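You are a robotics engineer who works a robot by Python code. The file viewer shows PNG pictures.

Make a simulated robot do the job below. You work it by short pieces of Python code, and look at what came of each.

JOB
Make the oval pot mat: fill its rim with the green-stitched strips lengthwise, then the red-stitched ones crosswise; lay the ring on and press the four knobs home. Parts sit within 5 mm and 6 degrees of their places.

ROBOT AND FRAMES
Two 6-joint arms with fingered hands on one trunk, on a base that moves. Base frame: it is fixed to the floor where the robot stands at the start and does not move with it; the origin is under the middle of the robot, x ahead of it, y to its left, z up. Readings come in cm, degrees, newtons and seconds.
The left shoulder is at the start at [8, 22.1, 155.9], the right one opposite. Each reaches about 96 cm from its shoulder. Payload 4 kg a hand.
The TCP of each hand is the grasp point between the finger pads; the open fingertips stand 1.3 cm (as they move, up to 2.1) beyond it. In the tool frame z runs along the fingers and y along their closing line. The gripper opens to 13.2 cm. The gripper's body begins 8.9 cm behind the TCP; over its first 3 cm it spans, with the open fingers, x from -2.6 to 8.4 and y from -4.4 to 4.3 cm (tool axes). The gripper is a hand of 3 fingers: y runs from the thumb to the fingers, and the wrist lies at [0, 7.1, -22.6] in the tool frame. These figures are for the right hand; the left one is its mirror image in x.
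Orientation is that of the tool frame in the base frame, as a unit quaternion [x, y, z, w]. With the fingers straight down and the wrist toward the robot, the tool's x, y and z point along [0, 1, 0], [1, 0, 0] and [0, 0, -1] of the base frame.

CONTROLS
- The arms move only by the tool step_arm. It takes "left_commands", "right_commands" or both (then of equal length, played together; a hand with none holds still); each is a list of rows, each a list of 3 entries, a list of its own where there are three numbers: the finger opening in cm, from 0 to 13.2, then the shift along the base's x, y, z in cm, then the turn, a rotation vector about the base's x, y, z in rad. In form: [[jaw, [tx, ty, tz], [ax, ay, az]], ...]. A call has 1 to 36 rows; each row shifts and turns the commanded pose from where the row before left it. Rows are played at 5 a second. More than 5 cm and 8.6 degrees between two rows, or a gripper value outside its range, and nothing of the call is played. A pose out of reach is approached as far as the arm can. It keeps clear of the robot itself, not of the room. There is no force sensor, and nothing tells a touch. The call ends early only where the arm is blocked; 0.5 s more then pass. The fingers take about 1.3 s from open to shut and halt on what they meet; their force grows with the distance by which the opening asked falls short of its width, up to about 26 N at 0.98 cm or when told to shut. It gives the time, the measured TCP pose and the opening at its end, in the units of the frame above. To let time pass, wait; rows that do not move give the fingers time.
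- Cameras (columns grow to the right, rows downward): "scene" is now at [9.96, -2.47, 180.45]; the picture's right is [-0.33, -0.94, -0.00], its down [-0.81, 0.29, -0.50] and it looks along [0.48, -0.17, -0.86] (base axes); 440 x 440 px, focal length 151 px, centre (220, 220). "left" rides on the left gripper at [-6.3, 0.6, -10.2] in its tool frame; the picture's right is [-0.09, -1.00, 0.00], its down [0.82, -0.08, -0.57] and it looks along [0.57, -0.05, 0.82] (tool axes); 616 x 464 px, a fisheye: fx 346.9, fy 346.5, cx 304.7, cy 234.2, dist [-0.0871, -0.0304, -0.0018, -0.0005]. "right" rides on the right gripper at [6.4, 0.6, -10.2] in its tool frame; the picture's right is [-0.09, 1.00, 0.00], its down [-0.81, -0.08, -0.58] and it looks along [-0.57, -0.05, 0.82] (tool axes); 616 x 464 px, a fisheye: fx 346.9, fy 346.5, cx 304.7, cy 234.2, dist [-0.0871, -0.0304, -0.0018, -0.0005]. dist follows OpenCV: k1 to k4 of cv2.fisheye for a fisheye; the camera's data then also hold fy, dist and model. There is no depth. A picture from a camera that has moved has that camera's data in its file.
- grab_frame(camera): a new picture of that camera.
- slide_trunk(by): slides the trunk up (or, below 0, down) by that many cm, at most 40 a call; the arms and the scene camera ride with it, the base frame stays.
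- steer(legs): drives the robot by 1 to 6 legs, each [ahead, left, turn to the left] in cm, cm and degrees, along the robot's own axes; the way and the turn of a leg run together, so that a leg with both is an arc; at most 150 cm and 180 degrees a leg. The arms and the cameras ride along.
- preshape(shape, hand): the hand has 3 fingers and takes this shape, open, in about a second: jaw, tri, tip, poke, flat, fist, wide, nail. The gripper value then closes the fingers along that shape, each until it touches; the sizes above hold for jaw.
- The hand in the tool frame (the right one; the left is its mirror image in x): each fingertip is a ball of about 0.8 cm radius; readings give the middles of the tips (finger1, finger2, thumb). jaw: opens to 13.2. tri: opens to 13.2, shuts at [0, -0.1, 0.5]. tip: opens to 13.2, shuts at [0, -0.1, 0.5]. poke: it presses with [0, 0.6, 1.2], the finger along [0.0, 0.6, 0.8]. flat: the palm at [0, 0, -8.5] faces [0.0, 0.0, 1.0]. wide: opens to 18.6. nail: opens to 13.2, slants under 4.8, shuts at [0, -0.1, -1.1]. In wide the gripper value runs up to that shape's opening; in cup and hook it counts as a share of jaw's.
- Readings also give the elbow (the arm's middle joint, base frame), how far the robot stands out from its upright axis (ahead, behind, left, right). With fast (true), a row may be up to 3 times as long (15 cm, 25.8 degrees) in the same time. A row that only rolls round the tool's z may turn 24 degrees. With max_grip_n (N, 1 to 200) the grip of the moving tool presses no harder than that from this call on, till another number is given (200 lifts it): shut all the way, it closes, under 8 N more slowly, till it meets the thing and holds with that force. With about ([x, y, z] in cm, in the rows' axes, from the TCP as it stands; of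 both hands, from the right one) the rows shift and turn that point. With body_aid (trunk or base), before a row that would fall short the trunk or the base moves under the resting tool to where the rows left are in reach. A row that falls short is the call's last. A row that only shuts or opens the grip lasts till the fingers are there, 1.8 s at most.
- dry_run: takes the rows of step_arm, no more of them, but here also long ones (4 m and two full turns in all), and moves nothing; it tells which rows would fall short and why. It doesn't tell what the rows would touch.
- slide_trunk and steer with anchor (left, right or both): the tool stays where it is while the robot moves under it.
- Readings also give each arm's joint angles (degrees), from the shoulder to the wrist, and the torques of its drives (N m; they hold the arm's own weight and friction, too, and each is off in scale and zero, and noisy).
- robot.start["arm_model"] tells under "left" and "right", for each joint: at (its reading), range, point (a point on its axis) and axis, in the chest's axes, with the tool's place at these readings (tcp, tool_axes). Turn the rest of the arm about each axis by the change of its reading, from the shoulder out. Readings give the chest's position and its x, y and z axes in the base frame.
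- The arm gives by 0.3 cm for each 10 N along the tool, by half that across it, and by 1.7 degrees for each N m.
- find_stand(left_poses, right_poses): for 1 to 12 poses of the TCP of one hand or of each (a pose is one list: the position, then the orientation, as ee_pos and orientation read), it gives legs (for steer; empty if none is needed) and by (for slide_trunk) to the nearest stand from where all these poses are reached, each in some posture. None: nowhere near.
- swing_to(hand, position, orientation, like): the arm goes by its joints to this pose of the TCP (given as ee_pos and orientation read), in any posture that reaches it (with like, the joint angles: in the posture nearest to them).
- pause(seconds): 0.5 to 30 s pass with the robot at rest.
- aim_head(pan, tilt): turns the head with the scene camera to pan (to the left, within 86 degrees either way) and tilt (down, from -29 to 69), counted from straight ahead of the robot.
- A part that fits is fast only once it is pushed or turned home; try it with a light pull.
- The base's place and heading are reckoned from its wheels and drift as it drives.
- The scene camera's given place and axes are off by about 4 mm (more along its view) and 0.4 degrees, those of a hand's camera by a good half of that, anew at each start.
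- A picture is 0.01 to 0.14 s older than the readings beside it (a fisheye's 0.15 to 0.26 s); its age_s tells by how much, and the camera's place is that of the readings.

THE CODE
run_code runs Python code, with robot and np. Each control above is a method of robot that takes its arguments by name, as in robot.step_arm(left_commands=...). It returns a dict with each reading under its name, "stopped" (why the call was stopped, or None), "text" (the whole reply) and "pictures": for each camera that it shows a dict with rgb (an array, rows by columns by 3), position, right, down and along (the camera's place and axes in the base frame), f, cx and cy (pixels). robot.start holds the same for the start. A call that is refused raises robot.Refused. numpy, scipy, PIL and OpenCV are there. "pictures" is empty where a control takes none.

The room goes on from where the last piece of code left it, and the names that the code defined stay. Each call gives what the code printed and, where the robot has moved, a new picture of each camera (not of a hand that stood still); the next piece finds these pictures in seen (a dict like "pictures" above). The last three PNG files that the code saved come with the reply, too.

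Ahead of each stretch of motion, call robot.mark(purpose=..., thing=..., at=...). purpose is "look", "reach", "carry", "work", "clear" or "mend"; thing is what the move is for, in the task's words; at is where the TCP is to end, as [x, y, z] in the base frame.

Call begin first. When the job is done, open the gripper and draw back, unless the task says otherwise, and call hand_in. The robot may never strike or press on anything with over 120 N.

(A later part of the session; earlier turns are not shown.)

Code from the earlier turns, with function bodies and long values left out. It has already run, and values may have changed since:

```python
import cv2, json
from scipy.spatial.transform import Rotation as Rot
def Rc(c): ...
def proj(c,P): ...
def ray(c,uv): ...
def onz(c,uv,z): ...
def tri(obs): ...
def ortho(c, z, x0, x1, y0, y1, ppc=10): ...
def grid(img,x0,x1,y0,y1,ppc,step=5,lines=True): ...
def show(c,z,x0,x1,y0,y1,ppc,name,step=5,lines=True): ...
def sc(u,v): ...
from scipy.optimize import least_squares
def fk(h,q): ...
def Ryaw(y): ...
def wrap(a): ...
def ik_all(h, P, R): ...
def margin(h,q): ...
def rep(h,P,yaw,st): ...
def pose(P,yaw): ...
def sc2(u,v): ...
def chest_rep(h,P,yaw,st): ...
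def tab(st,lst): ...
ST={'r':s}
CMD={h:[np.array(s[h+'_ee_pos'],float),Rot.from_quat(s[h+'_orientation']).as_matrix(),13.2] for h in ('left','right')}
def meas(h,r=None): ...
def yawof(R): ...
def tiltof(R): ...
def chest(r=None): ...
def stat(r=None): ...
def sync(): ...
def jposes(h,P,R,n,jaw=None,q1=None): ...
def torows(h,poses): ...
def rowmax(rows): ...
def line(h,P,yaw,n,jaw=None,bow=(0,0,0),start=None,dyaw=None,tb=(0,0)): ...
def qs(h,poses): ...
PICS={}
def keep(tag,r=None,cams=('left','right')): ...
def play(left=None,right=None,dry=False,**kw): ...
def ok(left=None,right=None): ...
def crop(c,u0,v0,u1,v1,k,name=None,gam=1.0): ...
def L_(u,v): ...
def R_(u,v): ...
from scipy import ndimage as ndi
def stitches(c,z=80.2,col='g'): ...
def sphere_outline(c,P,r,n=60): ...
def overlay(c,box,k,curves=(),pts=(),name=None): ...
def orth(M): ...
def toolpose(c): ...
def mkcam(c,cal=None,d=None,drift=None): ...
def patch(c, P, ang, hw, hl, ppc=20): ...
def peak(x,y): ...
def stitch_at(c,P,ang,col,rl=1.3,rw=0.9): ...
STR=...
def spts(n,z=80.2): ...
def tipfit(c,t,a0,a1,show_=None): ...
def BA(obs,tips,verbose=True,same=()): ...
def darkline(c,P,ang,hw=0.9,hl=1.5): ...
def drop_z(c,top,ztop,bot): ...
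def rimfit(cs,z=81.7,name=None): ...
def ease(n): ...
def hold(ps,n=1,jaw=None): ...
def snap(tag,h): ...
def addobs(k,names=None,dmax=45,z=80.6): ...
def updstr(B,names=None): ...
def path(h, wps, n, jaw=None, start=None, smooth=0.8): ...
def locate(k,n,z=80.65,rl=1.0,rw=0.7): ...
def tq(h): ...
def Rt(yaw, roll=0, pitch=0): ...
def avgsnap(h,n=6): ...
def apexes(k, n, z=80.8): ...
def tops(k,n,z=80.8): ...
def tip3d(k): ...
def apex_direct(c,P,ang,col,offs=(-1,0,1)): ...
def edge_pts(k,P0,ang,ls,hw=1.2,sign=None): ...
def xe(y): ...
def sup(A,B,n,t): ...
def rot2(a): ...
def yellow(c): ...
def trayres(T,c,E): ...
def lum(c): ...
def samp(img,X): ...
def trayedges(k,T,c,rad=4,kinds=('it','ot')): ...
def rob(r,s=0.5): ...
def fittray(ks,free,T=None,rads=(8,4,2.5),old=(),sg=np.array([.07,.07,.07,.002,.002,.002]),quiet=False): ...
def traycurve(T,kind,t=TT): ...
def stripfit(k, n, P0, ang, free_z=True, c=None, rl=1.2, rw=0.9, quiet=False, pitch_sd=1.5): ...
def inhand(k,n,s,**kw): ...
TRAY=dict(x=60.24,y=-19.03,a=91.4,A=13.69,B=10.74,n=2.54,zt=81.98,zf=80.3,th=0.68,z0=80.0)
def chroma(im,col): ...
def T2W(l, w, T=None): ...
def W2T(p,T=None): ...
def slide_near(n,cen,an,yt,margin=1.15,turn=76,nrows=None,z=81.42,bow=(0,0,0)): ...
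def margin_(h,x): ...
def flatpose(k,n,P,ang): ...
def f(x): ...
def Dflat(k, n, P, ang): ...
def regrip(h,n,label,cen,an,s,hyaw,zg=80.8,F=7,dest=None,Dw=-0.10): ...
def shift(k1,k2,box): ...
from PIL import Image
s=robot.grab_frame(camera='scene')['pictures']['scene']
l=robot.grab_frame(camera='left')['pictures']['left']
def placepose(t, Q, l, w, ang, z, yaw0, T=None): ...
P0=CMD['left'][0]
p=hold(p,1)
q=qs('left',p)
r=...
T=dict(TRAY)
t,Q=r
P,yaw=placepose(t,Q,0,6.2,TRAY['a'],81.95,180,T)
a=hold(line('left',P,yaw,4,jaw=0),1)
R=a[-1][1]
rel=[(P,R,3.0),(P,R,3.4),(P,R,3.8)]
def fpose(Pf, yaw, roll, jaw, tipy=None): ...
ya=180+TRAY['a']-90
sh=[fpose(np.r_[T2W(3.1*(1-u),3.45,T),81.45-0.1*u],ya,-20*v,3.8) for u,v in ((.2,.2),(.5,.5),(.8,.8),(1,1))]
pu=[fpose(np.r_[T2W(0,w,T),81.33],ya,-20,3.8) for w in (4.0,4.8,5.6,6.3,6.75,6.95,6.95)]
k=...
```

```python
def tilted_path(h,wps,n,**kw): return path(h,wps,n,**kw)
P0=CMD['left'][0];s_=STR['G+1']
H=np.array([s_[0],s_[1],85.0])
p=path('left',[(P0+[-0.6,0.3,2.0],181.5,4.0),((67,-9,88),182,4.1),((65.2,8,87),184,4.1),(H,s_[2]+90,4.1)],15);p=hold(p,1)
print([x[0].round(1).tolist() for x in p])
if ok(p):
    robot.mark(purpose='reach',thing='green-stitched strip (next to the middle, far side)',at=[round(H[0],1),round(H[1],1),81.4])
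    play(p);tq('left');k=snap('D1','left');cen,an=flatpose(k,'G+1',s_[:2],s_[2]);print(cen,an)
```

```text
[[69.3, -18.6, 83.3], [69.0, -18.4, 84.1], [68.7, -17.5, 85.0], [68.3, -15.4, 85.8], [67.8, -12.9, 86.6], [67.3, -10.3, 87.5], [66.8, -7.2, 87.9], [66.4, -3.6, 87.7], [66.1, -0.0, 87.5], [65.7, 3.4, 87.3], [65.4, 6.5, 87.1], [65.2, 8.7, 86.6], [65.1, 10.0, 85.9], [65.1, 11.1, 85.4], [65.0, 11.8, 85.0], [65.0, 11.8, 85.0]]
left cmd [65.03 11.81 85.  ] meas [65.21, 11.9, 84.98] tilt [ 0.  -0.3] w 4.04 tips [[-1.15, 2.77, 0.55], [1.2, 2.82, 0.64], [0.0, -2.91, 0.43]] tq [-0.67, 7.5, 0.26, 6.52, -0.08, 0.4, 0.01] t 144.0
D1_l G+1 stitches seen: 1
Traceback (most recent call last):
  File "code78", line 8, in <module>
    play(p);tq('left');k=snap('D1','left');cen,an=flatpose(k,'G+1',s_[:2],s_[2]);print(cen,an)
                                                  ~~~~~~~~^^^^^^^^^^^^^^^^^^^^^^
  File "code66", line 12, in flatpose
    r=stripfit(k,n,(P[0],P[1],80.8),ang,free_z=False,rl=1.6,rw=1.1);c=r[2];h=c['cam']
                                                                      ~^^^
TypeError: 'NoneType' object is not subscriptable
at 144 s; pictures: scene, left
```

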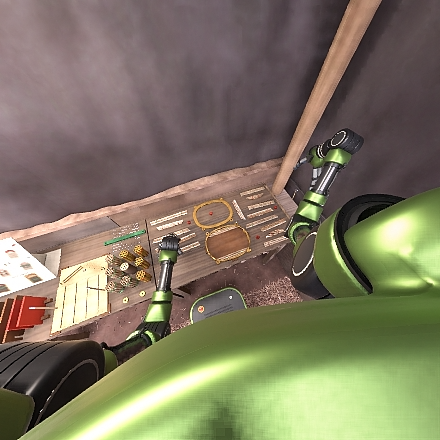

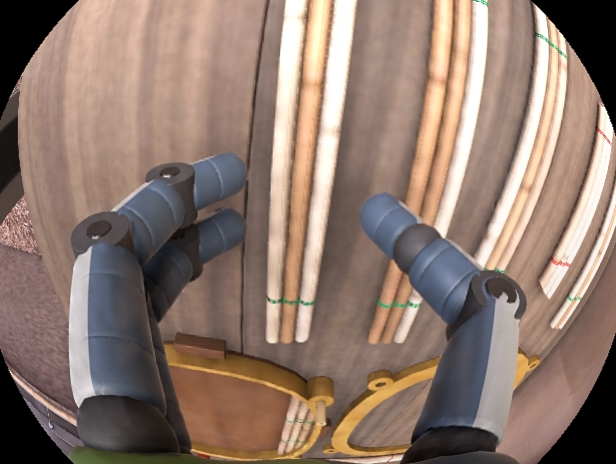

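```python
def silh(x,Q,l,w,c,a=0.5,b=0.42):
    X0=x[:3]+Q@[l,w*0.995,-0.42];d=Q.T@(X0-c['position']);nv=np.array([-d[2],d[1]]);nv*=np.sign(nv[0])*w;nv/=np.linalg.norm(nv)
    ab=np.array([a,b]);s_=ab**2*nv/np.linalg.norm(ab*nv);return X0+Q@[0,s_[0],s_[1]]
def sfit(k,n,P0,ang,free_z=False,c=None,rl=1.6,rw=1.1,quiet=False,sides=(-1,1),draw=None,pitch_sd=1.5):
    c=c or mkcam(PICS[k]);sp=STR[n][3];col=STR[n][4];e=np.array([np.cos(np.radians(ang)),np.sin(np.radians(ang)),0]);nn=np.array([-e[1],e[0],0]);obs=[];P0=np.array(P0,float);cs=[]
    for sgn in (-1,1):
        r=stitch_at(c,P0+sgn*sp/2*e,ang,col,rl,rw)
        if r is None: continue
        row=apex_direct(c,r[0],ang,col,(-r[1]/3,0,r[1]/3));cs.append(r[0]-sgn*sp/2*e)
        obs.append((sgn,[proj(c,q) for q in row],[proj(c,r[0]+nn*w*r[1]/2) for w in (-1,1)]))
    frame=lambda x: Rot.from_euler('ZYX',x[3:6],degrees=True).as_matrix()
    x=np.r_[np.mean(cs,0) if cs else P0,ang,0,0];x[2]=P0[2]
    im=ndi.gaussian_filter(c['rgb'].astype(float),(0.6,0.6,0));Hh,Ww=im.shape[:2];blue=ndi.binary_dilation(im[...,2]>im[...,0]+6,iterations=3)|ndi.binary_dilation(im.max(2)<14,iterations=4)
    def samp(uv): return np.stack([ndi.map_coordinates(im[...,i],[uv[:,1],uv[:,0]],order=1) for i in range(3)],1)
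    E=[]
    for rad in (0.45,0.22,0.14):
        Q=frame(x);E=[]
        for l in np.arange(-sp/2-0.6,sp/2+0.7,0.5):
            for w in sides:
                X=silh(x,Q,l,w,c);u0=proj(c,X);u1=proj(c,X+Q[:,1]*w*0.1);t=proj(c,X+Q[:,0]*.1)-u0;t/=np.linalg.norm(t);m=np.array([-t[1],t[0]]);sc=(u1-u0)@m*10;m*=np.sign(sc);sc=abs(sc)
                if not(6<u0[0]<Ww-7 and 3<u0[1]<Hh-4): continue
                s_=np.arange(-rad*sc-1.5,rad*sc+1.5,0.25);uv=u0+s_[:,None]*m
                if uv[:,0].min()<0 or uv[:,0].max()>Ww-1 or uv[:,1].min()<0 or uv[:,1].max()>Hh-1: continue
                if blue[uv[:,1].round().astype(int),uv[:,0].round().astype(int)].any(): continue
                v=np.mean([samp(uv+t*j) for j in (-1,0,1)],0);g=np.linalg.norm(np.gradient(np.log(v+20),axis=0),axis=1);g=ndi.gaussian_filter1d(g,2)
                i=np.argmax(g[4:-4])+4
                if g[i]<0.008 or i in(4,len(g)-5): continue
                E.append((l,w,uv[i],m))
        def f(x):
            Q=frame(x);r=[]
            for sgn,ap,ends in obs:
                for w,uv in zip((-1,0,1),ap):
                    X=x[:3]+Q@[sgn*sp/2,w*0.995,0];u0=proj(c,X);t=proj(c,X+Q[:,1]*.1)-u0;t/=np.linalg.norm(t);r.append((u0-uv)@[-t[1],t[0]]/0.25)
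                for w,uv in zip((-1,1),ends):
                    X=silh(x,Q,sgn*sp/2,w,c,0.51);u0=proj(c,X);t=proj(c,X+Q[:,0]*.1)-u0;t/=np.linalg.norm(t);r.append((u0-uv)@[-t[1],t[0]]/0.7)
            if E: r+=list(rob(np.array([(proj(c,silh(x,Q,l,w,c))-uv)@m for l,w,uv,m in E]))/2.0)
            r+=[x[4]/(pitch_sd if free_z else 0.01),x[5]/(4 if free_z else 0.01),(x[2]-P0[2])/(0.5 if free_z else 0.001),(x[:3]-P0)@e/3]
            return np.array(r)
        so=least_squares(f,x);x=so.x
    Q=frame(x);res=np.array([(proj(c,silh(x,Q,l,w,c))-uv)@m for l,w,uv,m in E]) if E else np.zeros(1)
    if not quiet: print(k,n,'top centre',x[:3].round(2),'ang %.2f pitch %.2f roll %.2f'%tuple(x[3:]),'stitches',len(obs),'edges',len(E),'med %.2f mad %.2f'%(np.median(res),np.median(np.abs(res))))
    if draw: overlay(c,(0,0,Ww,Hh),2,curves=[[proj(c,silh(x,Q,l,w,c)) for l in np.linspace(-sp/2,sp/2,20)] for w in (-1,1)],pts=[q[2] for q in E],name=draw)
    return x[:3],Q,c,len(obs)
def flatpose(k,n,P,ang,z=80.8,**kw):
    r=sfit(k,n,(P[0],P[1],z),ang,**kw);c=r[2];h=c['cam']
    off=CMD[h][0]-c['tcp'];return r[0]+off*[1,1,0],np.degrees(np.arctan2(r[1][1,0],r[1][0,0]))
cen,an=flatpose('D1_l','G+1',s_[:2],s_[2],draw='a.png');print(cen,an)
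for n in ('G0','G2a'): sfit('D1_l',n,(*STR[n][:2],80.8),STR[n][2])
```

```text
D1_l G+1 top centre [65.09 12.17 80.8 ] ang 94.51 pitch -0.00 roll -0.00 stitches 1 edges 68 med 0.61 mad 0.61
[65.02649835 12.13399832 80.79997237] 94.50567387388097
D1_l G0 top centre [71.7  13.14 80.8 ] ang 96.25 pitch -0.00 roll 0.00 stitches 1 edges 55 med 0.89 mad 0.89
D1_l G2a top centre [77.8  13.51 80.8 ] ang 91.76 pitch -0.00 roll 0.00 stitches 0 edges 44 med 0.18 mad 0.22
at 144 s; pictures: a.png
```

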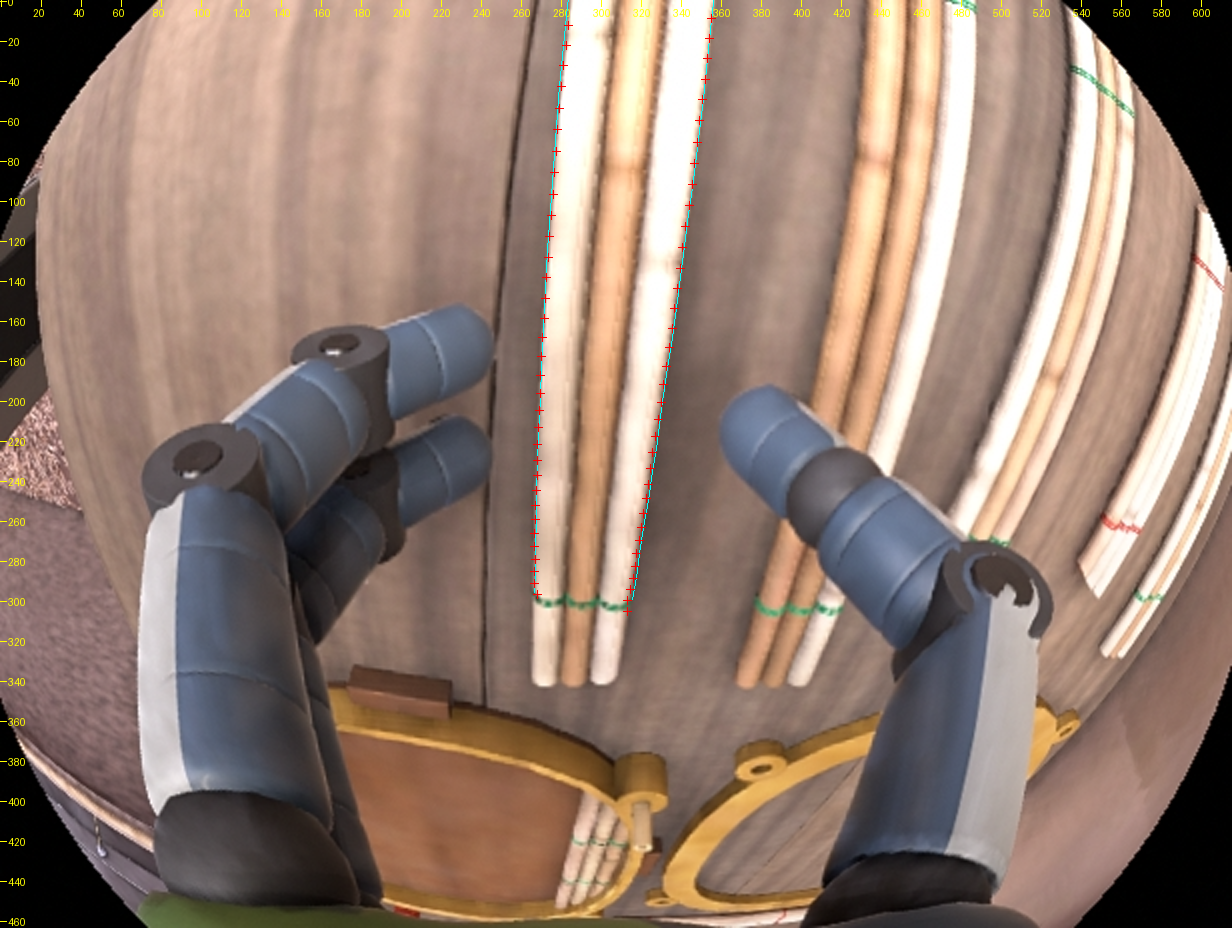

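```python
slide_near('green-stitched strip (next to the middle, far side)',cen,an,11.0,nrows=15)
k=snap('D2','left');P=CMD['left'][0];cen,an=flatpose(k,'G+1',P,yawof(CMD['left'][1])%360-92,draw='a.png');print(cen,an,'margin',cen[0]-xe(cen[1]))
```

```text
joint margin 12.4
left cmd [45.95 11.   81.42] meas [46.25, 11.09, 81.75] tilt [0.5 0.2] w 2.61 tips [[-1.18, 1.85, 0.5], [1.23, 2.13, 0.42], [-0.08, -1.98, 0.28]] tq [-1.38, 0.43, 0.51, 3.76, 0.67, -0.45, -0.12] t 149.1
D2_l G+1 top centre [46.61 10.3  80.8 ] ang 165.42 pitch -0.00 roll 0.00 stitches 1 edges 36 med 0.40 mad 1.72
[46.37169453 10.31201869 80.79998925] 165.41998836324169 margin 1.55887095991865
at 149 s; pictures: scene, left, a.png
```

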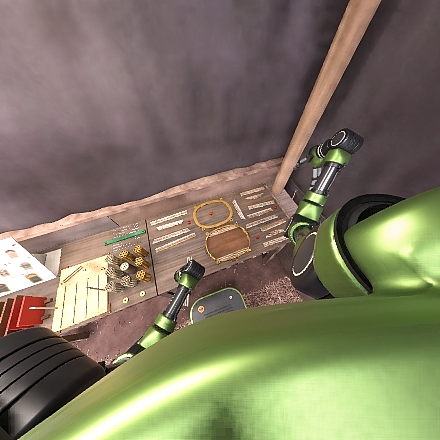

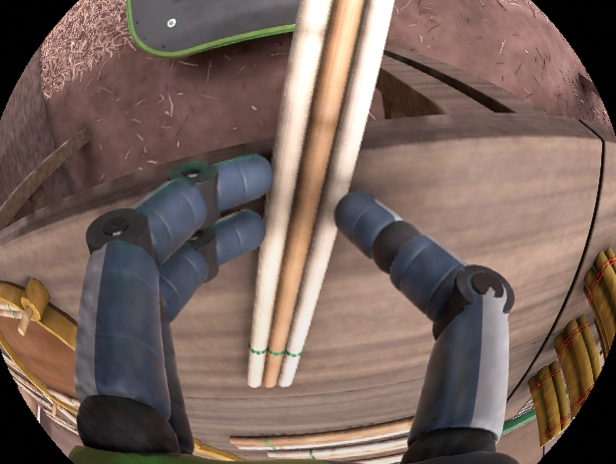

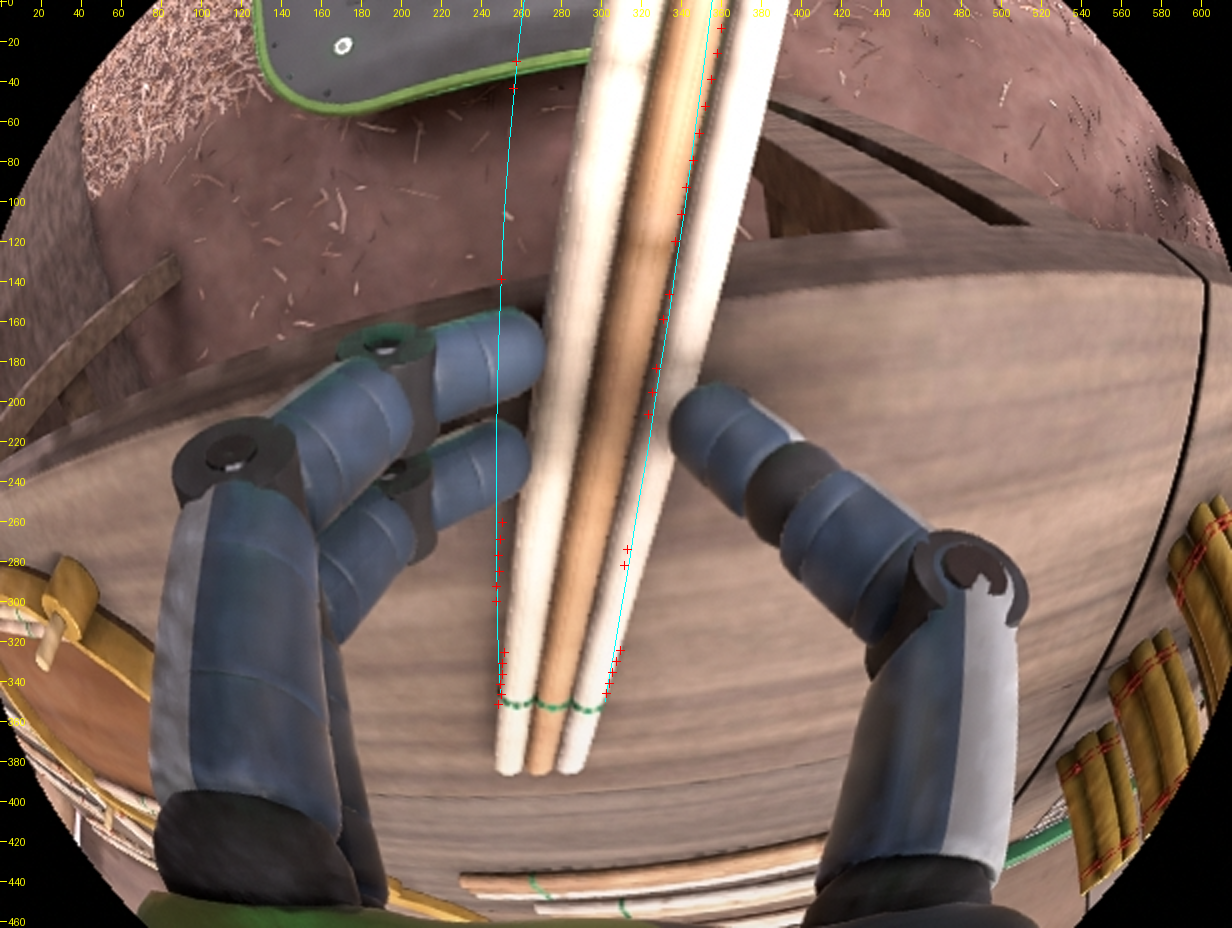

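```python
def escore(c,n,P,Q):
    sp=STR[n][3];x=np.r_[P,0,0,0];im=np.log(ndi.gaussian_filter(c['rgb'].astype(float),(0.7,0.7,0)).mean(2)+20);rgb=ndi.gaussian_filter(c['rgb'].astype(float),(1,1,0));v=[]
    for l in np.arange(-sp/2,sp/2,0.5):
        for w in (-1,1):
            X=silh(x,Q,l,w,c);ui=proj(c,X-Q[:,1]*w*0.25);uo=proj(c,X+Q[:,1]*w*0.2);uo2=proj(c,X+Q[:,1]*w*0.6)
            if not all(2<u[0]<613 and 2<u[1]<461 for u in (ui,uo,uo2)): continue
            o=rgb[int(uo[1]),int(uo[0])]
            if o[2]>o[0]+6: continue
            g=lambda u: ndi.map_coordinates(im,[[u[1]],[u[0]]],order=1)[0]
            v.append(np.clip(g(ui)-max(g(uo),g(uo2)),-0.3,0.3))
    return np.mean(v) if v else -1
def mfit(k,n,P0,ang,dang=(-6,-3,0,3),draw=None,quiet=False,**kw):
    c=mkcam(PICS[k]);best=None
    for d in dang:
        try: r=sfit(k,n,P0,ang+d,c=c,quiet=True,**kw)
        except Exception as e: continue
        s=escore(c,n,r[0],r[1])+0.05*r[3]
        if best is None or s>best[0]: best=(s,r,d)
    r=best[1];a=np.degrees(np.arctan2(r[1][1,0],r[1][0,0]));a=ang+wrap(a-ang)
    P=r[0].copy();P[2]=P0[2]
    if not quiet: print('score %.2f'%best[0],end=' ')
    return sfit(k,n,P,a,c=c,draw=draw,quiet=quiet,**kw)
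def flatpose(k,n,P,ang,z=80.8,**kw):
    r=mfit(k,n,(P[0],P[1],z),ang,**kw);c=r[2];h=c['cam']
    off=CMD[h][0]-c['tcp'];a=np.degrees(np.arctan2(r[1][1,0],r[1][0,0]));return r[0]+off*[1,1,0],ang+wrap(a-ang)
cen,an=flatpose('D2_l','G+1',P,164,draw='a.png');print(cen,an,'margin',cen[0]-xe(cen[1]))
c=mkcam(PICS['D2_l']);print(c['tcp'])
print(edge_pts('D2_l',(xe(11),11),91.3,(-8,-6,3,5,8)))
```

```text
score 0.35 D2_l G+1 top centre [46.8  10.92 80.8 ] ang 161.45 pitch -0.00 roll 0.00 stitches 1 edges 60 med 0.22 mad 0.47
[46.5601544  10.93727047 80.79998764] 161.4539476325132 margin 1.761711618304389
[46.18407491 10.98751488 81.68320108]
[[45.49, 3.01], [44.7, 5.0], [44.69, 14.0], [43.54, 15.97], [44.53, 19.0]]
at 149 s; pictures: a.png
```

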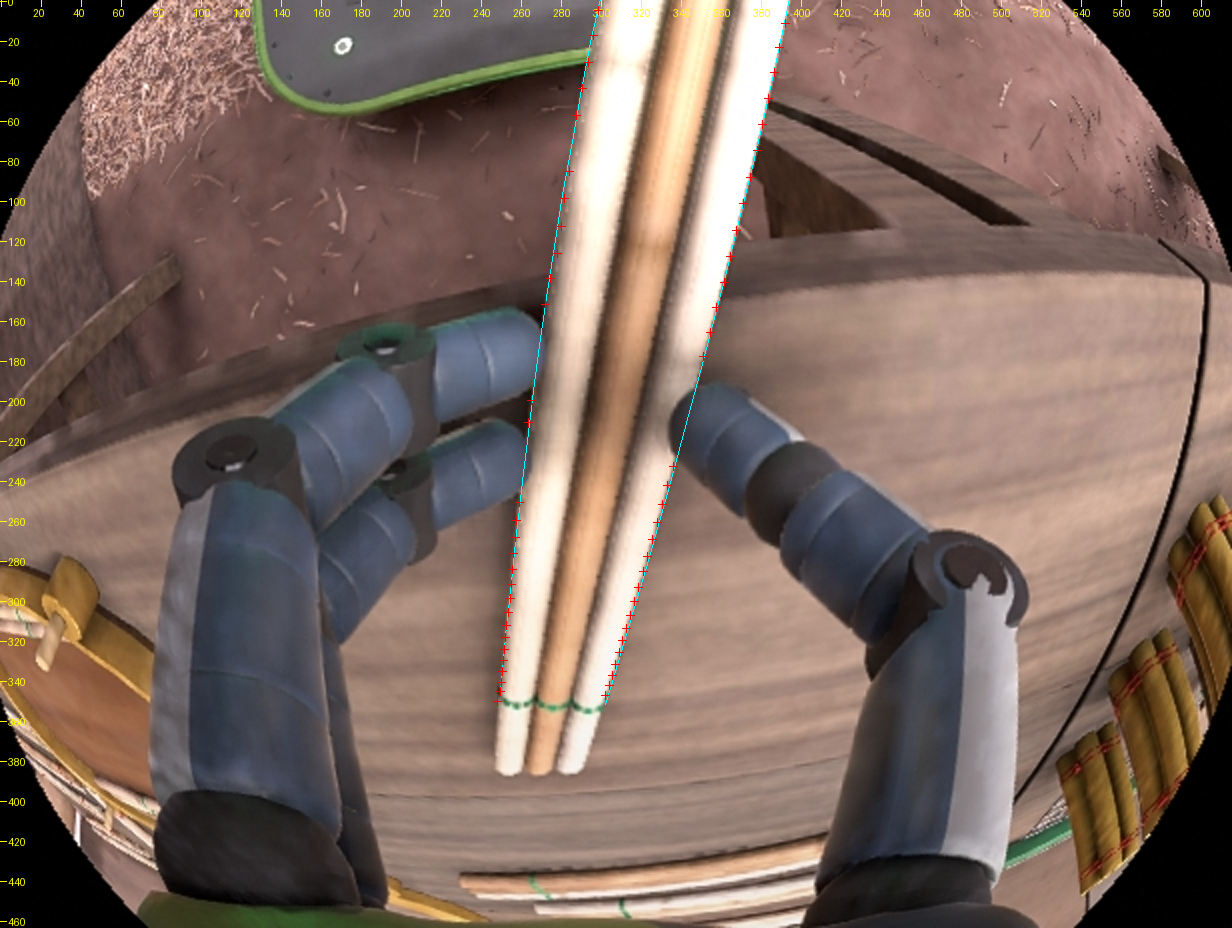

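```python
P=CMD['left'][0]+[-0.7,0,0]
p=hold(line('left',P,259,3,jaw=0),1);print(min(margin_('left',x) for x in qs('left',p)))
if ok(p):
    play(p);tq('left');k=snap('D3','left');cen,an=flatpose(k,'G+1',P+[0.5,0,0],165,draw='a.png');c=mkcam(PICS[k]);print(cen,an,c['tcp'],'margin',cen[0]-xe(cen[1]))
    print(edge_pts(k,(xe(11),11),91.3,(-6,-5,3,4,5,6,8)))
```

```text
10.4
left cmd [45.25 11.   81.42] meas [45.33, 11.06, 81.57] tilt [0.6 0.3] w 2.55 tips [[-1.18, 1.85, 0.5], [1.23, 2.13, 0.42], [-0.08, -1.98, 0.28]] tq [-1.26, 1.0, 0.85, 3.69, 0.62, -0.53, -0.09] t 150.2
score 0.35 D3_l G+1 top centre [45.86 10.97 80.8 ] ang 164.62 pitch -0.00 roll 0.00 stitches 1 edges 56 med 0.43 mad 0.44
[45.77308495 10.98141612 80.79998692] 164.6210231389773 [45.33450612 10.99308444 81.57965926] margin 0.9756575163142926
[[44.12, 4.98], [44.0, 5.98], [44.65, 14.0], [44.62, 15.0], [44.59, 16.0], [44.56, 17.0], [44.49, 19.0]]
at 150 s; pictures: scene, left, a.png
```

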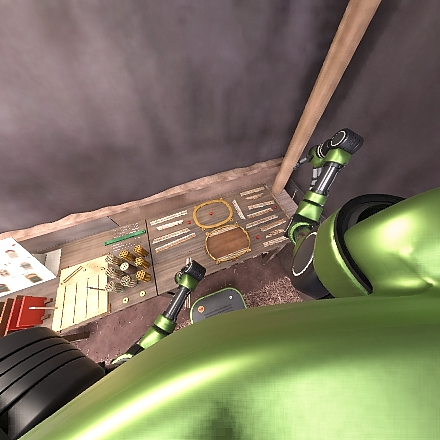

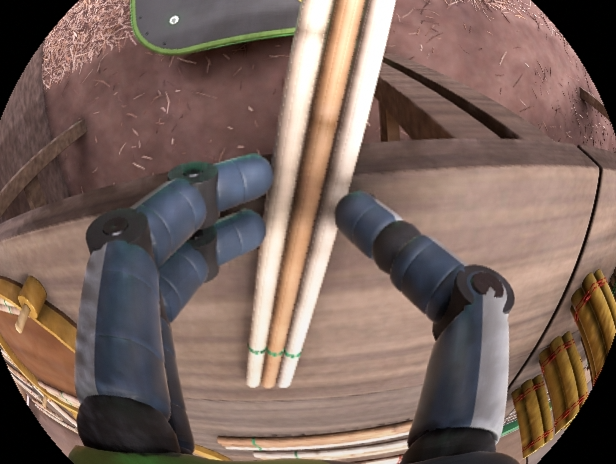

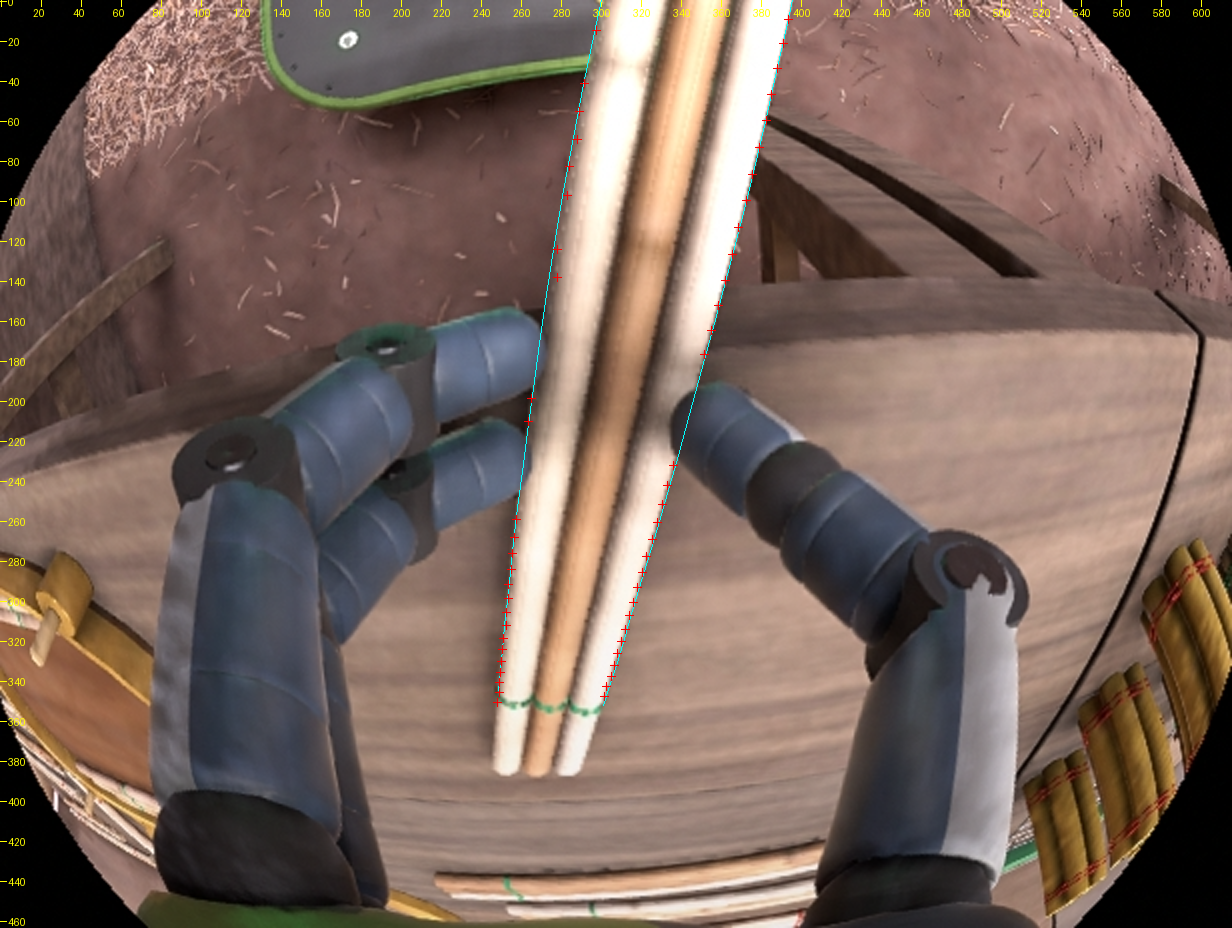

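```python
def inhand(k,n,s,dang=(0,),**kw):
    c=mkcam(PICS[k]);h=c['cam'];sg=1 if h=='left' else -1
    P0=c['tcp']+c['R']@[sg*s,0,-0.1];d=-sg*c['R'][:,0];ang=np.degrees(np.arctan2(d[1],d[0]))
    r=mfit(k,n,P0,ang,dang=dang,quiet=True,rl=1.8,rw=1.2,free_z=True,**kw)
    t=c['R'].T@(r[0]-c['tcp']);Q=c['R'].T@r[1];E=Rot.from_matrix(Ryaw(0)@Q).as_euler('ZYX',degrees=True)
    print(k,n,'in hand: top centre (tool)',t.round(2),'yaw off %.2f pitch %.2f roll %.2f'%(wrap(E[0]+90*sg),E[1],E[2]),'stitches',r[3])
    return t,Q
def regrip(h,n,label,cen,an,s,hyaw,zg=80.8,F=7,dest=None,lift=True):
    P0,R0_,_=CMD[h];u=np.array([np.cos(np.radians(an)),np.sin(np.radians(an)),0]);cen=np.array([cen[0],cen[1],0.])
    G_=cen+s*u;G_[2]=zg
    p=[(P0,R0_,3.8)]
    p+=path(h,[((*(cen+(s-0.2)*u)[:2],P0[2]),hyaw,3.8),(G_,hyaw,3.8)],6,start=p[-1],smooth=0.5)
    p=hold(p,1)
    if not ok(**{h:p}): return
    robot.mark(purpose='reach',thing=label,at=G_.round(1).tolist())
    play(**{h:p},max_grip_n=F);tq(h);k=snap('tmp',h);r=inhand(k,n,s,dang=(-2,0,2))
    if abs(r[0][1])>0.4 or abs(abs(r[0][0])-s)>0.7 or abs(r[0][2])>0.45: print('CHECK');return
    return closelift(h,n,label,s,r[0][1],F,dest)
def closelift(h,n,label,s,dy=0,F=7,dest=None,dz=0):
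    R=CMD[h][1];P=CMD[h][0]+R@[0,dy,0]+[0,0,dz]
    play(**{h:[(P,R,3.45),(P,R,3.1),(P,R,2.75),(P,R,0)]},max_grip_n=F);tq(h);k=snap('tmp1',h);r1=inhand(k,n,s,dang=(-2,0,2))
    if ST['r'][h+'_width']<2.2 or abs(r1[0][2])>0.6: print('CHECK grip');return
    robot.mark(purpose='carry',thing=label,at=dest or [60,-19,83])
    play(**{h:[(P+[0,0,z],R,0) for z in (0.25,0.65,1.0,1.0)]});tq(h);k=snap('tmp2',h);return inhand(k,n,s,dang=(-2,0,2))
r=regrip('left','G+1','green-stitched strip (next to the middle, far side)',cen,an,3.05,an+90,dest=[63,-16,82])
```

```text
left cmd [42.83 11.79 80.8 ] meas [42.91, 11.83, 80.86] tilt [0.1 0.2] w 3.72 tips [[-1.28, 2.6, 0.51], [1.16, 2.73, 0.54], [0.06, -2.84, 0.37]] tq [-1.39, 1.72, 0.18, 5.78, -0.28, -0.33, 0.05] t 152.6
tmp_l G+1 in hand: top centre (tool) [3.11 0.07 0.28] yaw off -0.08 pitch 0.35 roll -0.15 stitches 1
left cmd [42.81 11.72 80.8 ] meas [42.94, 11.63, 80.81] tilt [0.1 0.1] w 2.83 tips [[-1.1, 2.2, 0.48], [1.17, 2.2, 0.55], [0.02, -2.12, 0.32]] tq [-1.09, 1.31, 0.35, 6.16, -0.41, -0.42, -0.02] t 154.1
tmp1_l G+1 in hand: top centre (tool) [2.99 0.01 0.1 ] yaw off 0.97 pitch 0.74 roll 0.34 stitches 2
left cmd [42.81 11.72 81.8 ] meas [42.94, 11.81, 81.82] tilt [0.1 0.1] w 2.78 tips [[-1.1, 2.2, 0.48], [1.15, 2.1, 0.53], [0.02, -2.12, 0.32]] tq [-1.32, 1.06, 0.64, 6.14, -0.41, -0.52, -0.03] t 155.1
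tmp2_l G+1 in hand: top centre (tool) [ 2.98  0.03 -0.08] yaw off 1.24 pitch 0.04 roll -2.19 stitches 2
at 155 s; pictures: scene, left
```

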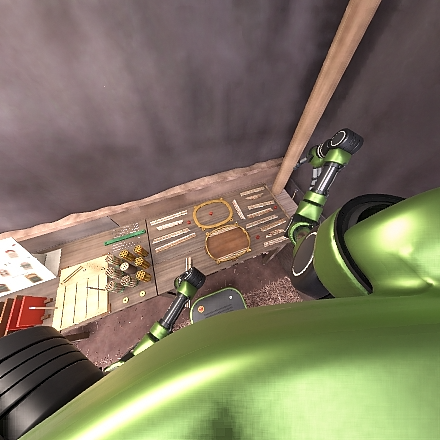

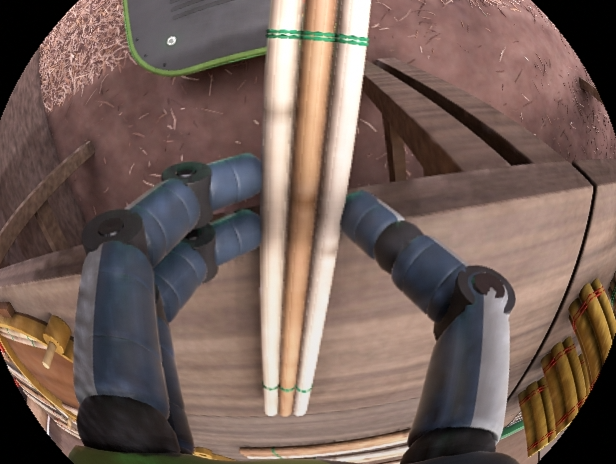

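```python
def traycam(k,rads=(6,3,2),sg=np.array([.5,.5,.25,.003,.003,.008]),quiet=False,T=None):
    # camera pose corrected against the tray's model
    T=T or TRAY;d=np.zeros(6)
    for rad in rads:
        E=trayedges(k,T,mkcam(PICS[k],d=d),rad)
        so=least_squares(lambda x:np.r_[rob(trayres(T,mkcam(PICS[k],d=x*sg),E))/1.5,x],d/sg);d=so.x*sg
    c=mkcam(PICS[k],d=d);cov=np.linalg.inv(so.jac.T@so.jac)
    if not quiet: print(k,'d',d[:3].round(2),np.degrees(d[3:]).round(2),'sd',(np.sqrt(np.diag(cov))*sg)[:3].round(2),'n',len(E),'mad %.2f'%np.median(np.abs(trayres(T,c,E))),'tcp',c['tcp'].round(2))
    return c
for k in ('C1_l','C2_l'):
    c=traycam(k)
    r_=sfit(k,'G-3',np.r_[T2W(0,-9.2),81.15],91.5,c=c);print(W2T(r_[0]))
r_=sfit('C2_l','G+3',np.r_[T2W(0,9.2),81.15],91.5,c=c);print(W2T(r_[0]))
c=mkcam(PICS['D1_l']);show(c,80.4,60,76,-4,6,60,'a.png',step=1)
```

```text
C1_l d [ 0.06 -0.23 -0.05] [ 0.    0.02 -0.11] sd [0.04 0.12 0.04] n 134 mad 0.73 tcp [ 66.4  -16.09  84.92]
C1_l G-3 top centre [ 50.97 -19.58  81.15] ang 92.02 pitch -0.00 roll 0.00 stitches 2 edges 27 med 0.30 mad 0.30
[-0.28224261 -9.23858982]
C2_l d [ 0.06 -0.37  0.01] [-0.01 -0.   -0.25] sd [0.07 0.22 0.11] n 54 mad 0.63 tcp [ 69.52 -19.23  82.64]
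C2_l G-3 top centre [ 51.   -19.3   81.15] ang 91.50 pitch 0.00 roll 0.00 stitches 0 edges 0 med 0.00 mad 0.00
[-6.38378239e-16 -9.20000000e+00]
C2_l G+3 top centre [ 69.41 -19.14  81.15] ang 91.58 pitch 0.00 roll 0.00 stitches 2 edges 23 med 0.39 mad 0.39
[-0.33619423  9.20174287]
at 155 s; pictures: a.png
```

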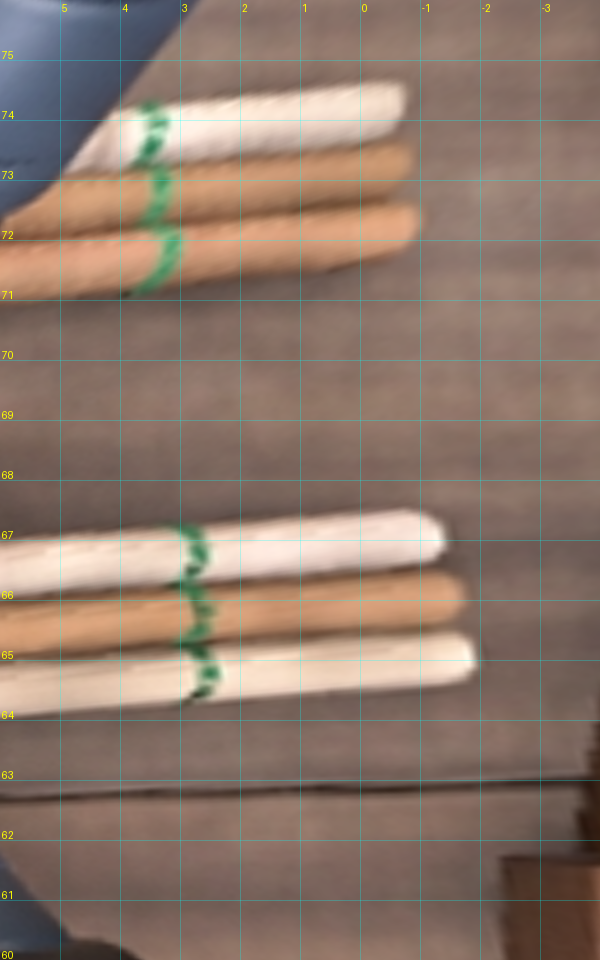

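```python
t,Q=r
def carry_near(t,Q,w,label,dl=5.0,z=86.3,n=19):
    P,yaw=placepose(t,Q,dl,w,TRAY['a'],z,180);P0,R0,_=CMD['left'];y0=yawof(R0)%360
    p=path('left',[(P0+[.6,-.2,2.0],y0-5,0),((49.5,3.5,86.8),222,0),(P,yaw,0)],n);p=hold(p,1)
    print('margin',min(margin_('left',x) for x in qs('left',p)))
    if not ok(p): return
    robot.mark(purpose='carry',thing=label,at=placepose(t,Q,0,w,TRAY['a'],82,180)[0].round(1).tolist())
    play(p);tq('left')
carry_near(t,Q,2.65,'green-stitched strip (next to the middle, far side)')
k=snap('D4','left');r=inhand(k,'G+1',3.0);c=traycam(k)
for n,w in (('G-3',-9.2),('G+3',9.2)):
    r_=sfit(k,n,np.r_[T2W(-0.2,w),81.15],91.5,c=c);print(W2T(r_[0]))
```

```text
margin 11.2
left cmd [ 62.73 -11.    86.3 ] meas [62.92, -11.02, 86.18] tilt [-0.   0.2] w 2.78 tips [[-1.1, 2.2, 0.48], [1.15, 2.1, 0.53], [0.02, -2.12, 0.32]] tq [-0.65, 13.9, 0.56, 6.8, -0.36, 0.27, 0.06] t 159.5
D4_l G+1 in hand: top centre (tool) [ 3.  0. -0.] yaw off 0.86 pitch 0.11 roll 0.05 stitches 0
D4_l d [-0.01 -0.01 -0.03] [-0.05 -0.05  0.06] sd [0.05 0.03 0.04] n 158 mad 0.74 tcp [ 62.9  -11.02  86.21]
D4_l G-3 top centre [ 51.24 -19.5   81.15] ang 97.58 pitch 0.00 roll -0.00 stitches 0 edges 7 med 0.15 mad 0.83
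[-0.20737489 -8.96509112]
D4_l G+3 top centre [ 69.38 -18.82  81.15] ang 93.07 pitch -0.00 roll 0.00 stitches 1 edges 18 med 0.22 mad 0.47
[-0.02059282  9.18618233]
at 160 s; pictures: scene, left
```

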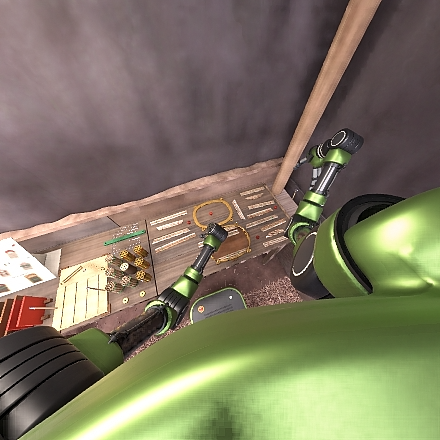

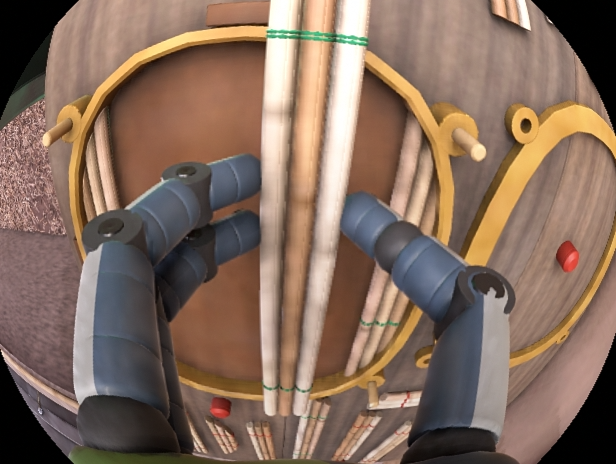

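```python
_stitch_at0=globals().get('_stitch_at0',stitch_at)
def stitch_at(c,P,ang,col,rl=1.3,rw=0.9):
    for a,b in ((rl,rw),(0.9,rw),(0.45,0.6)):
        r=_stitch_at0(c,P,ang,col,a,b)
        if r is not None: return r
r=inhand('D4_l','G+1',3.0);t,Q=r
def lower(h,t,Q,l,w,ang,z,yaw0,off,n=9,zc=83.4):
    P,yaw=placepose(t,Q,l,w,ang,z,yaw0);P[:2]-=off
    p=path(h,[((*P[:2],zc+0.5),yaw,0),((*P[:2],zc-0.3),yaw,0)],n-3,smooth=0.5)
    p+=[(np.r_[P[:2],zz],p[-1][1],0) for zz in np.linspace(zc-0.3,z,4)[1:]]
    p=hold(p,1)
    if ok(**{h:p}): play(**{h:p});tq(h)
lower('left',t,Q,0,2.65,TRAY['a'],81.95,180,np.array([0.15,-0.03]))
k=snap('D5','left');r=inhand(k,'G+1',3.0);c=mkcam(PICS[k]);print(W2T(c['tcp']+c['R']@r[0]),(c['tcp']+c['R']@r[0])[2])
```

```text
D4_l G+1 in hand: top centre (tool) [ 2.98 -0.   -0.03] yaw off 0.81 pitch -0.51 roll 0.29 stitches 1
left cmd [ 62.66 -15.97  81.95] meas [62.84, -16.01, 81.9] tilt [0.2 0.2] w 2.72 tips [[-1.24, 2.14, 0.48], [1.15, 2.1, 0.53], [-0.03, -2.17, 0.41]] tq [-1.21, 16.51, 0.49, 6.33, -0.42, 0.12, 0.03] t 161.8
D5_l G+1 in hand: top centre (tool) [ 3.01 -0.07  0.09] yaw off 0.75 pitch -1.67 roll 0.63 stitches 2
[-0.13328846  2.69950556] 81.76063318485295
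at 162 s; pictures: scene, left
```

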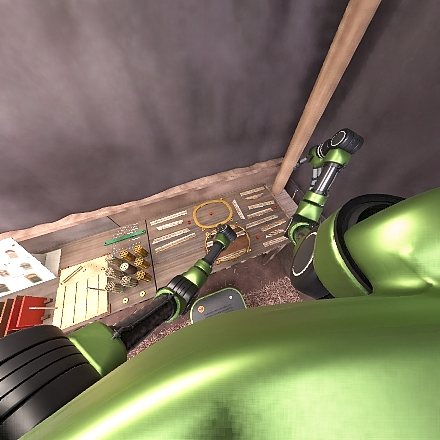

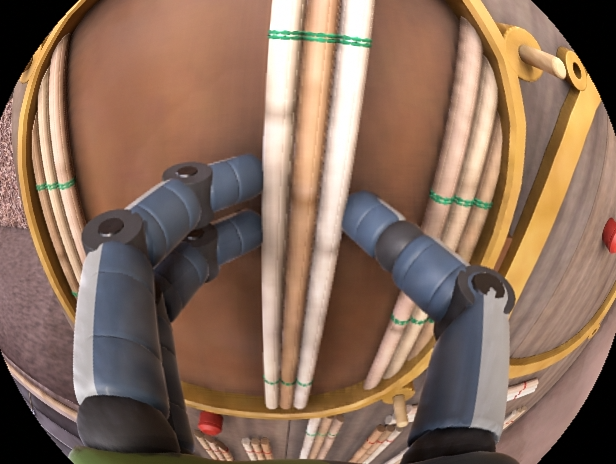

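```python
c=dict(PICS['D5_l']);c['rgb']=avgsnap('left',8);crop(c,230,350,370,440,8,'a.png')
c0=PICS['D4_l'];crop(c0,230,350,370,440,8,'b.png')
s=avgsnap('scene',10);Image.fromarray(cv2.resize(s[205:285,185:275],None,fx=10,fy=10,interpolation=cv2.INTER_CUBIC)).save('c.png')
c=mkcam(PICS['D5_l'])
for z in (81.97,81.7,81.4,80.35): print(z,[proj(c,np.r_[T2W(l,2.65),z]).round(1) for l in (-13.2,-13.5,-14.2)])
```

```text
81.97 [array([285.5, 415. ]), array([285.4, 416.5]), array([285.1, 420. ])]
81.7 [array([285.6, 411.8]), array([285.5, 413.4]), array([285.2, 416.9])]
81.4 [array([285.7, 408.3]), array([285.6, 409.9]), array([285.3, 413.6])]
80.35 [array([286.1, 396.3]), array([285.9, 398. ]), array([285.7, 401.9])]
at 162 s; pictures: a.png, b.png, c.png
```

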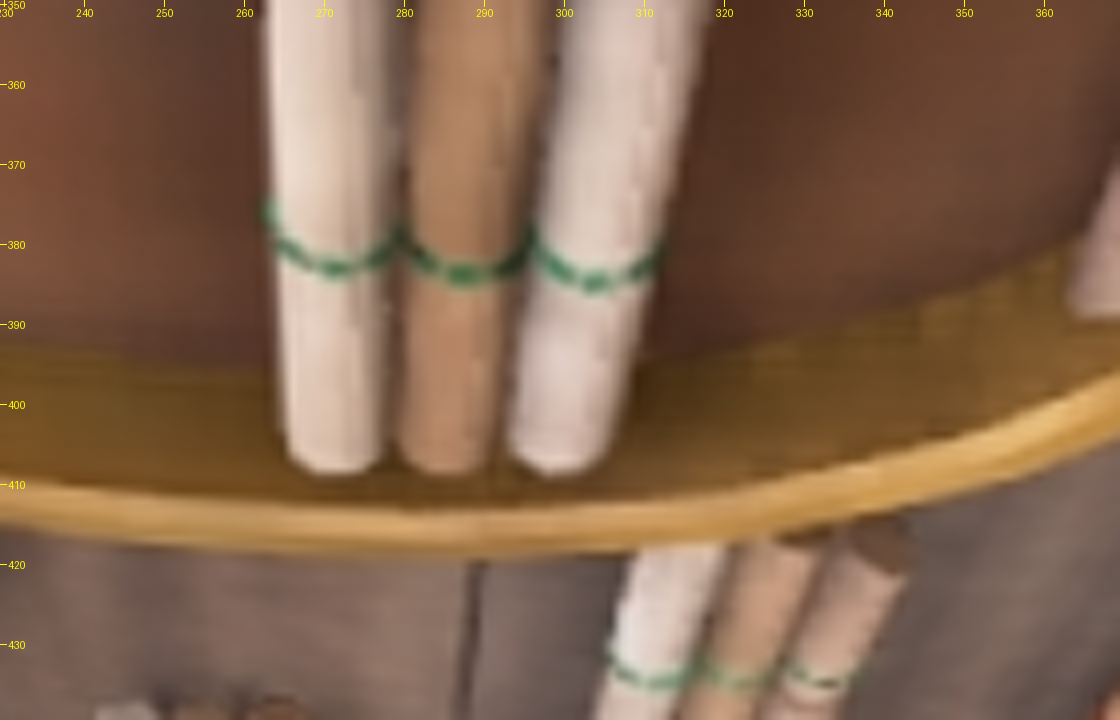

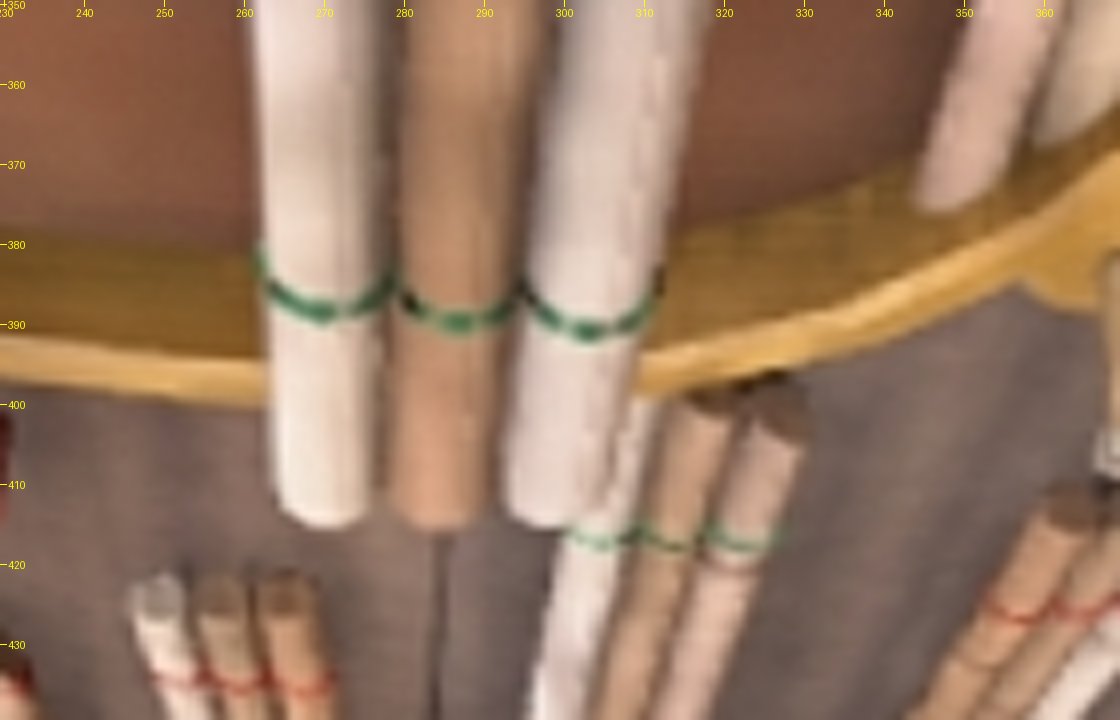

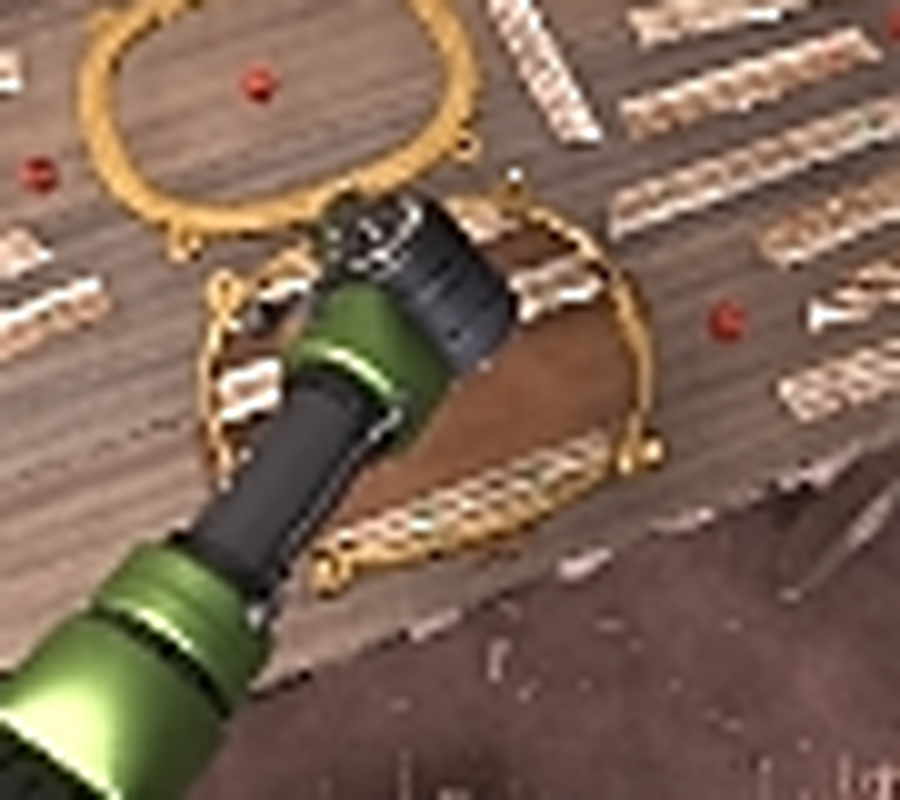

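```python
def release(h,label,jaws=(3.0,3.4,3.8,3.8)):
    P,R,_=CMD[h];robot.mark(purpose='clear',thing=label,at=(P+[0,0,3]).round(1).tolist())
    play(**{h:[(P,R,j) for j in jaws]})
def intray(k,n,l,w,z=81.15,ang=None,c=None,**kw):
    c=c or mkcam(PICS[k]);ang=TRAY['a'] if ang is None else ang
    r=sfit(k,n,np.r_[T2W(l,w),z],ang,c=c,quiet=True,**kw);a=np.degrees(np.arctan2(r[1][1,0],r[1][0,0]))
    print(k,n,'l,w',W2T(r[0]).round(2),'z %.2f'%r[0][2],'ang off %.2f'%wrap(a-ang),'pitch %.2f'%np.degrees(np.arcsin(r[1][2,0])),'stitches',r[3]);return W2T(r[0])
release('left','green-stitched strip (next to the middle, far side)')
k=snap('D6','left');intray(k,'G+1',0,2.65,free_z=True);intray(k,'G+1',0,2.65);intray(k,'G+3',0,9.2)
s_=[71.65,13.1,96.25];P0=CMD['left'][0]
H=np.array([s_[0],s_[1],85.0])
p=path('left',[(P0+[0,0,2.5],181.5,3.8),((65,-7,87),183,4.1),((70.5,9,86.8),186,4.1),(H,s_[2]+90,4.1)],15);p=hold(p,1)
if ok(p):
    robot.mark(purpose='reach',thing='green-stitched middle strip',at=[round(H[0],1),round(H[1],1),81.4])
    play(p);tq('left');k=snap('E1','left');cen,an=flatpose(k,'G0',s_[:2],s_[2],dang=(0,));print(cen,an);flatpose(k,'G2a',STR['G2a'][:2],STR['G2a'][2],dang=(0,))
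```

```text
D6_l G+1 l,w [-0.09  2.7 ] z 81.20 ang off 0.03 pitch 0.01 stitches 2
D6_l G+1 l,w [-0.09  2.72] z 81.15 ang off 0.02 pitch -0.01 stitches 2
D6_l G+3 l,w [0.   9.21] z 81.15 ang off 0.91 pitch -0.00 stitches 2
left cmd [71.65 13.1  85.  ] meas [71.82, 13.2, 84.98] tilt [ 0. -0.] w 3.97 tips [[-1.16, 2.77, 0.52], [1.15, 2.84, 0.4], [-0.05, -2.82, 0.41]] tq [-1.14, 12.25, 0.87, 6.47, -0.16, 0.39, -0.1] t 166.8
score 0.32 E1_l G0 top centre [71.88 13.01 80.8 ] ang 96.09 pitch 0.00 roll -0.00 stitches 1 edges 73 med 0.86 mad 0.86
[71.71888784 12.95467733 80.79998484] 96.08902079932258
score 0.38 E1_l G2a top centre [77.92 15.02 80.8 ] ang 91.84 pitch -0.01 roll 0.00 stitches 2 edges 51 med 0.64 mad 0.87
at 167 s; pictures: scene, left
```

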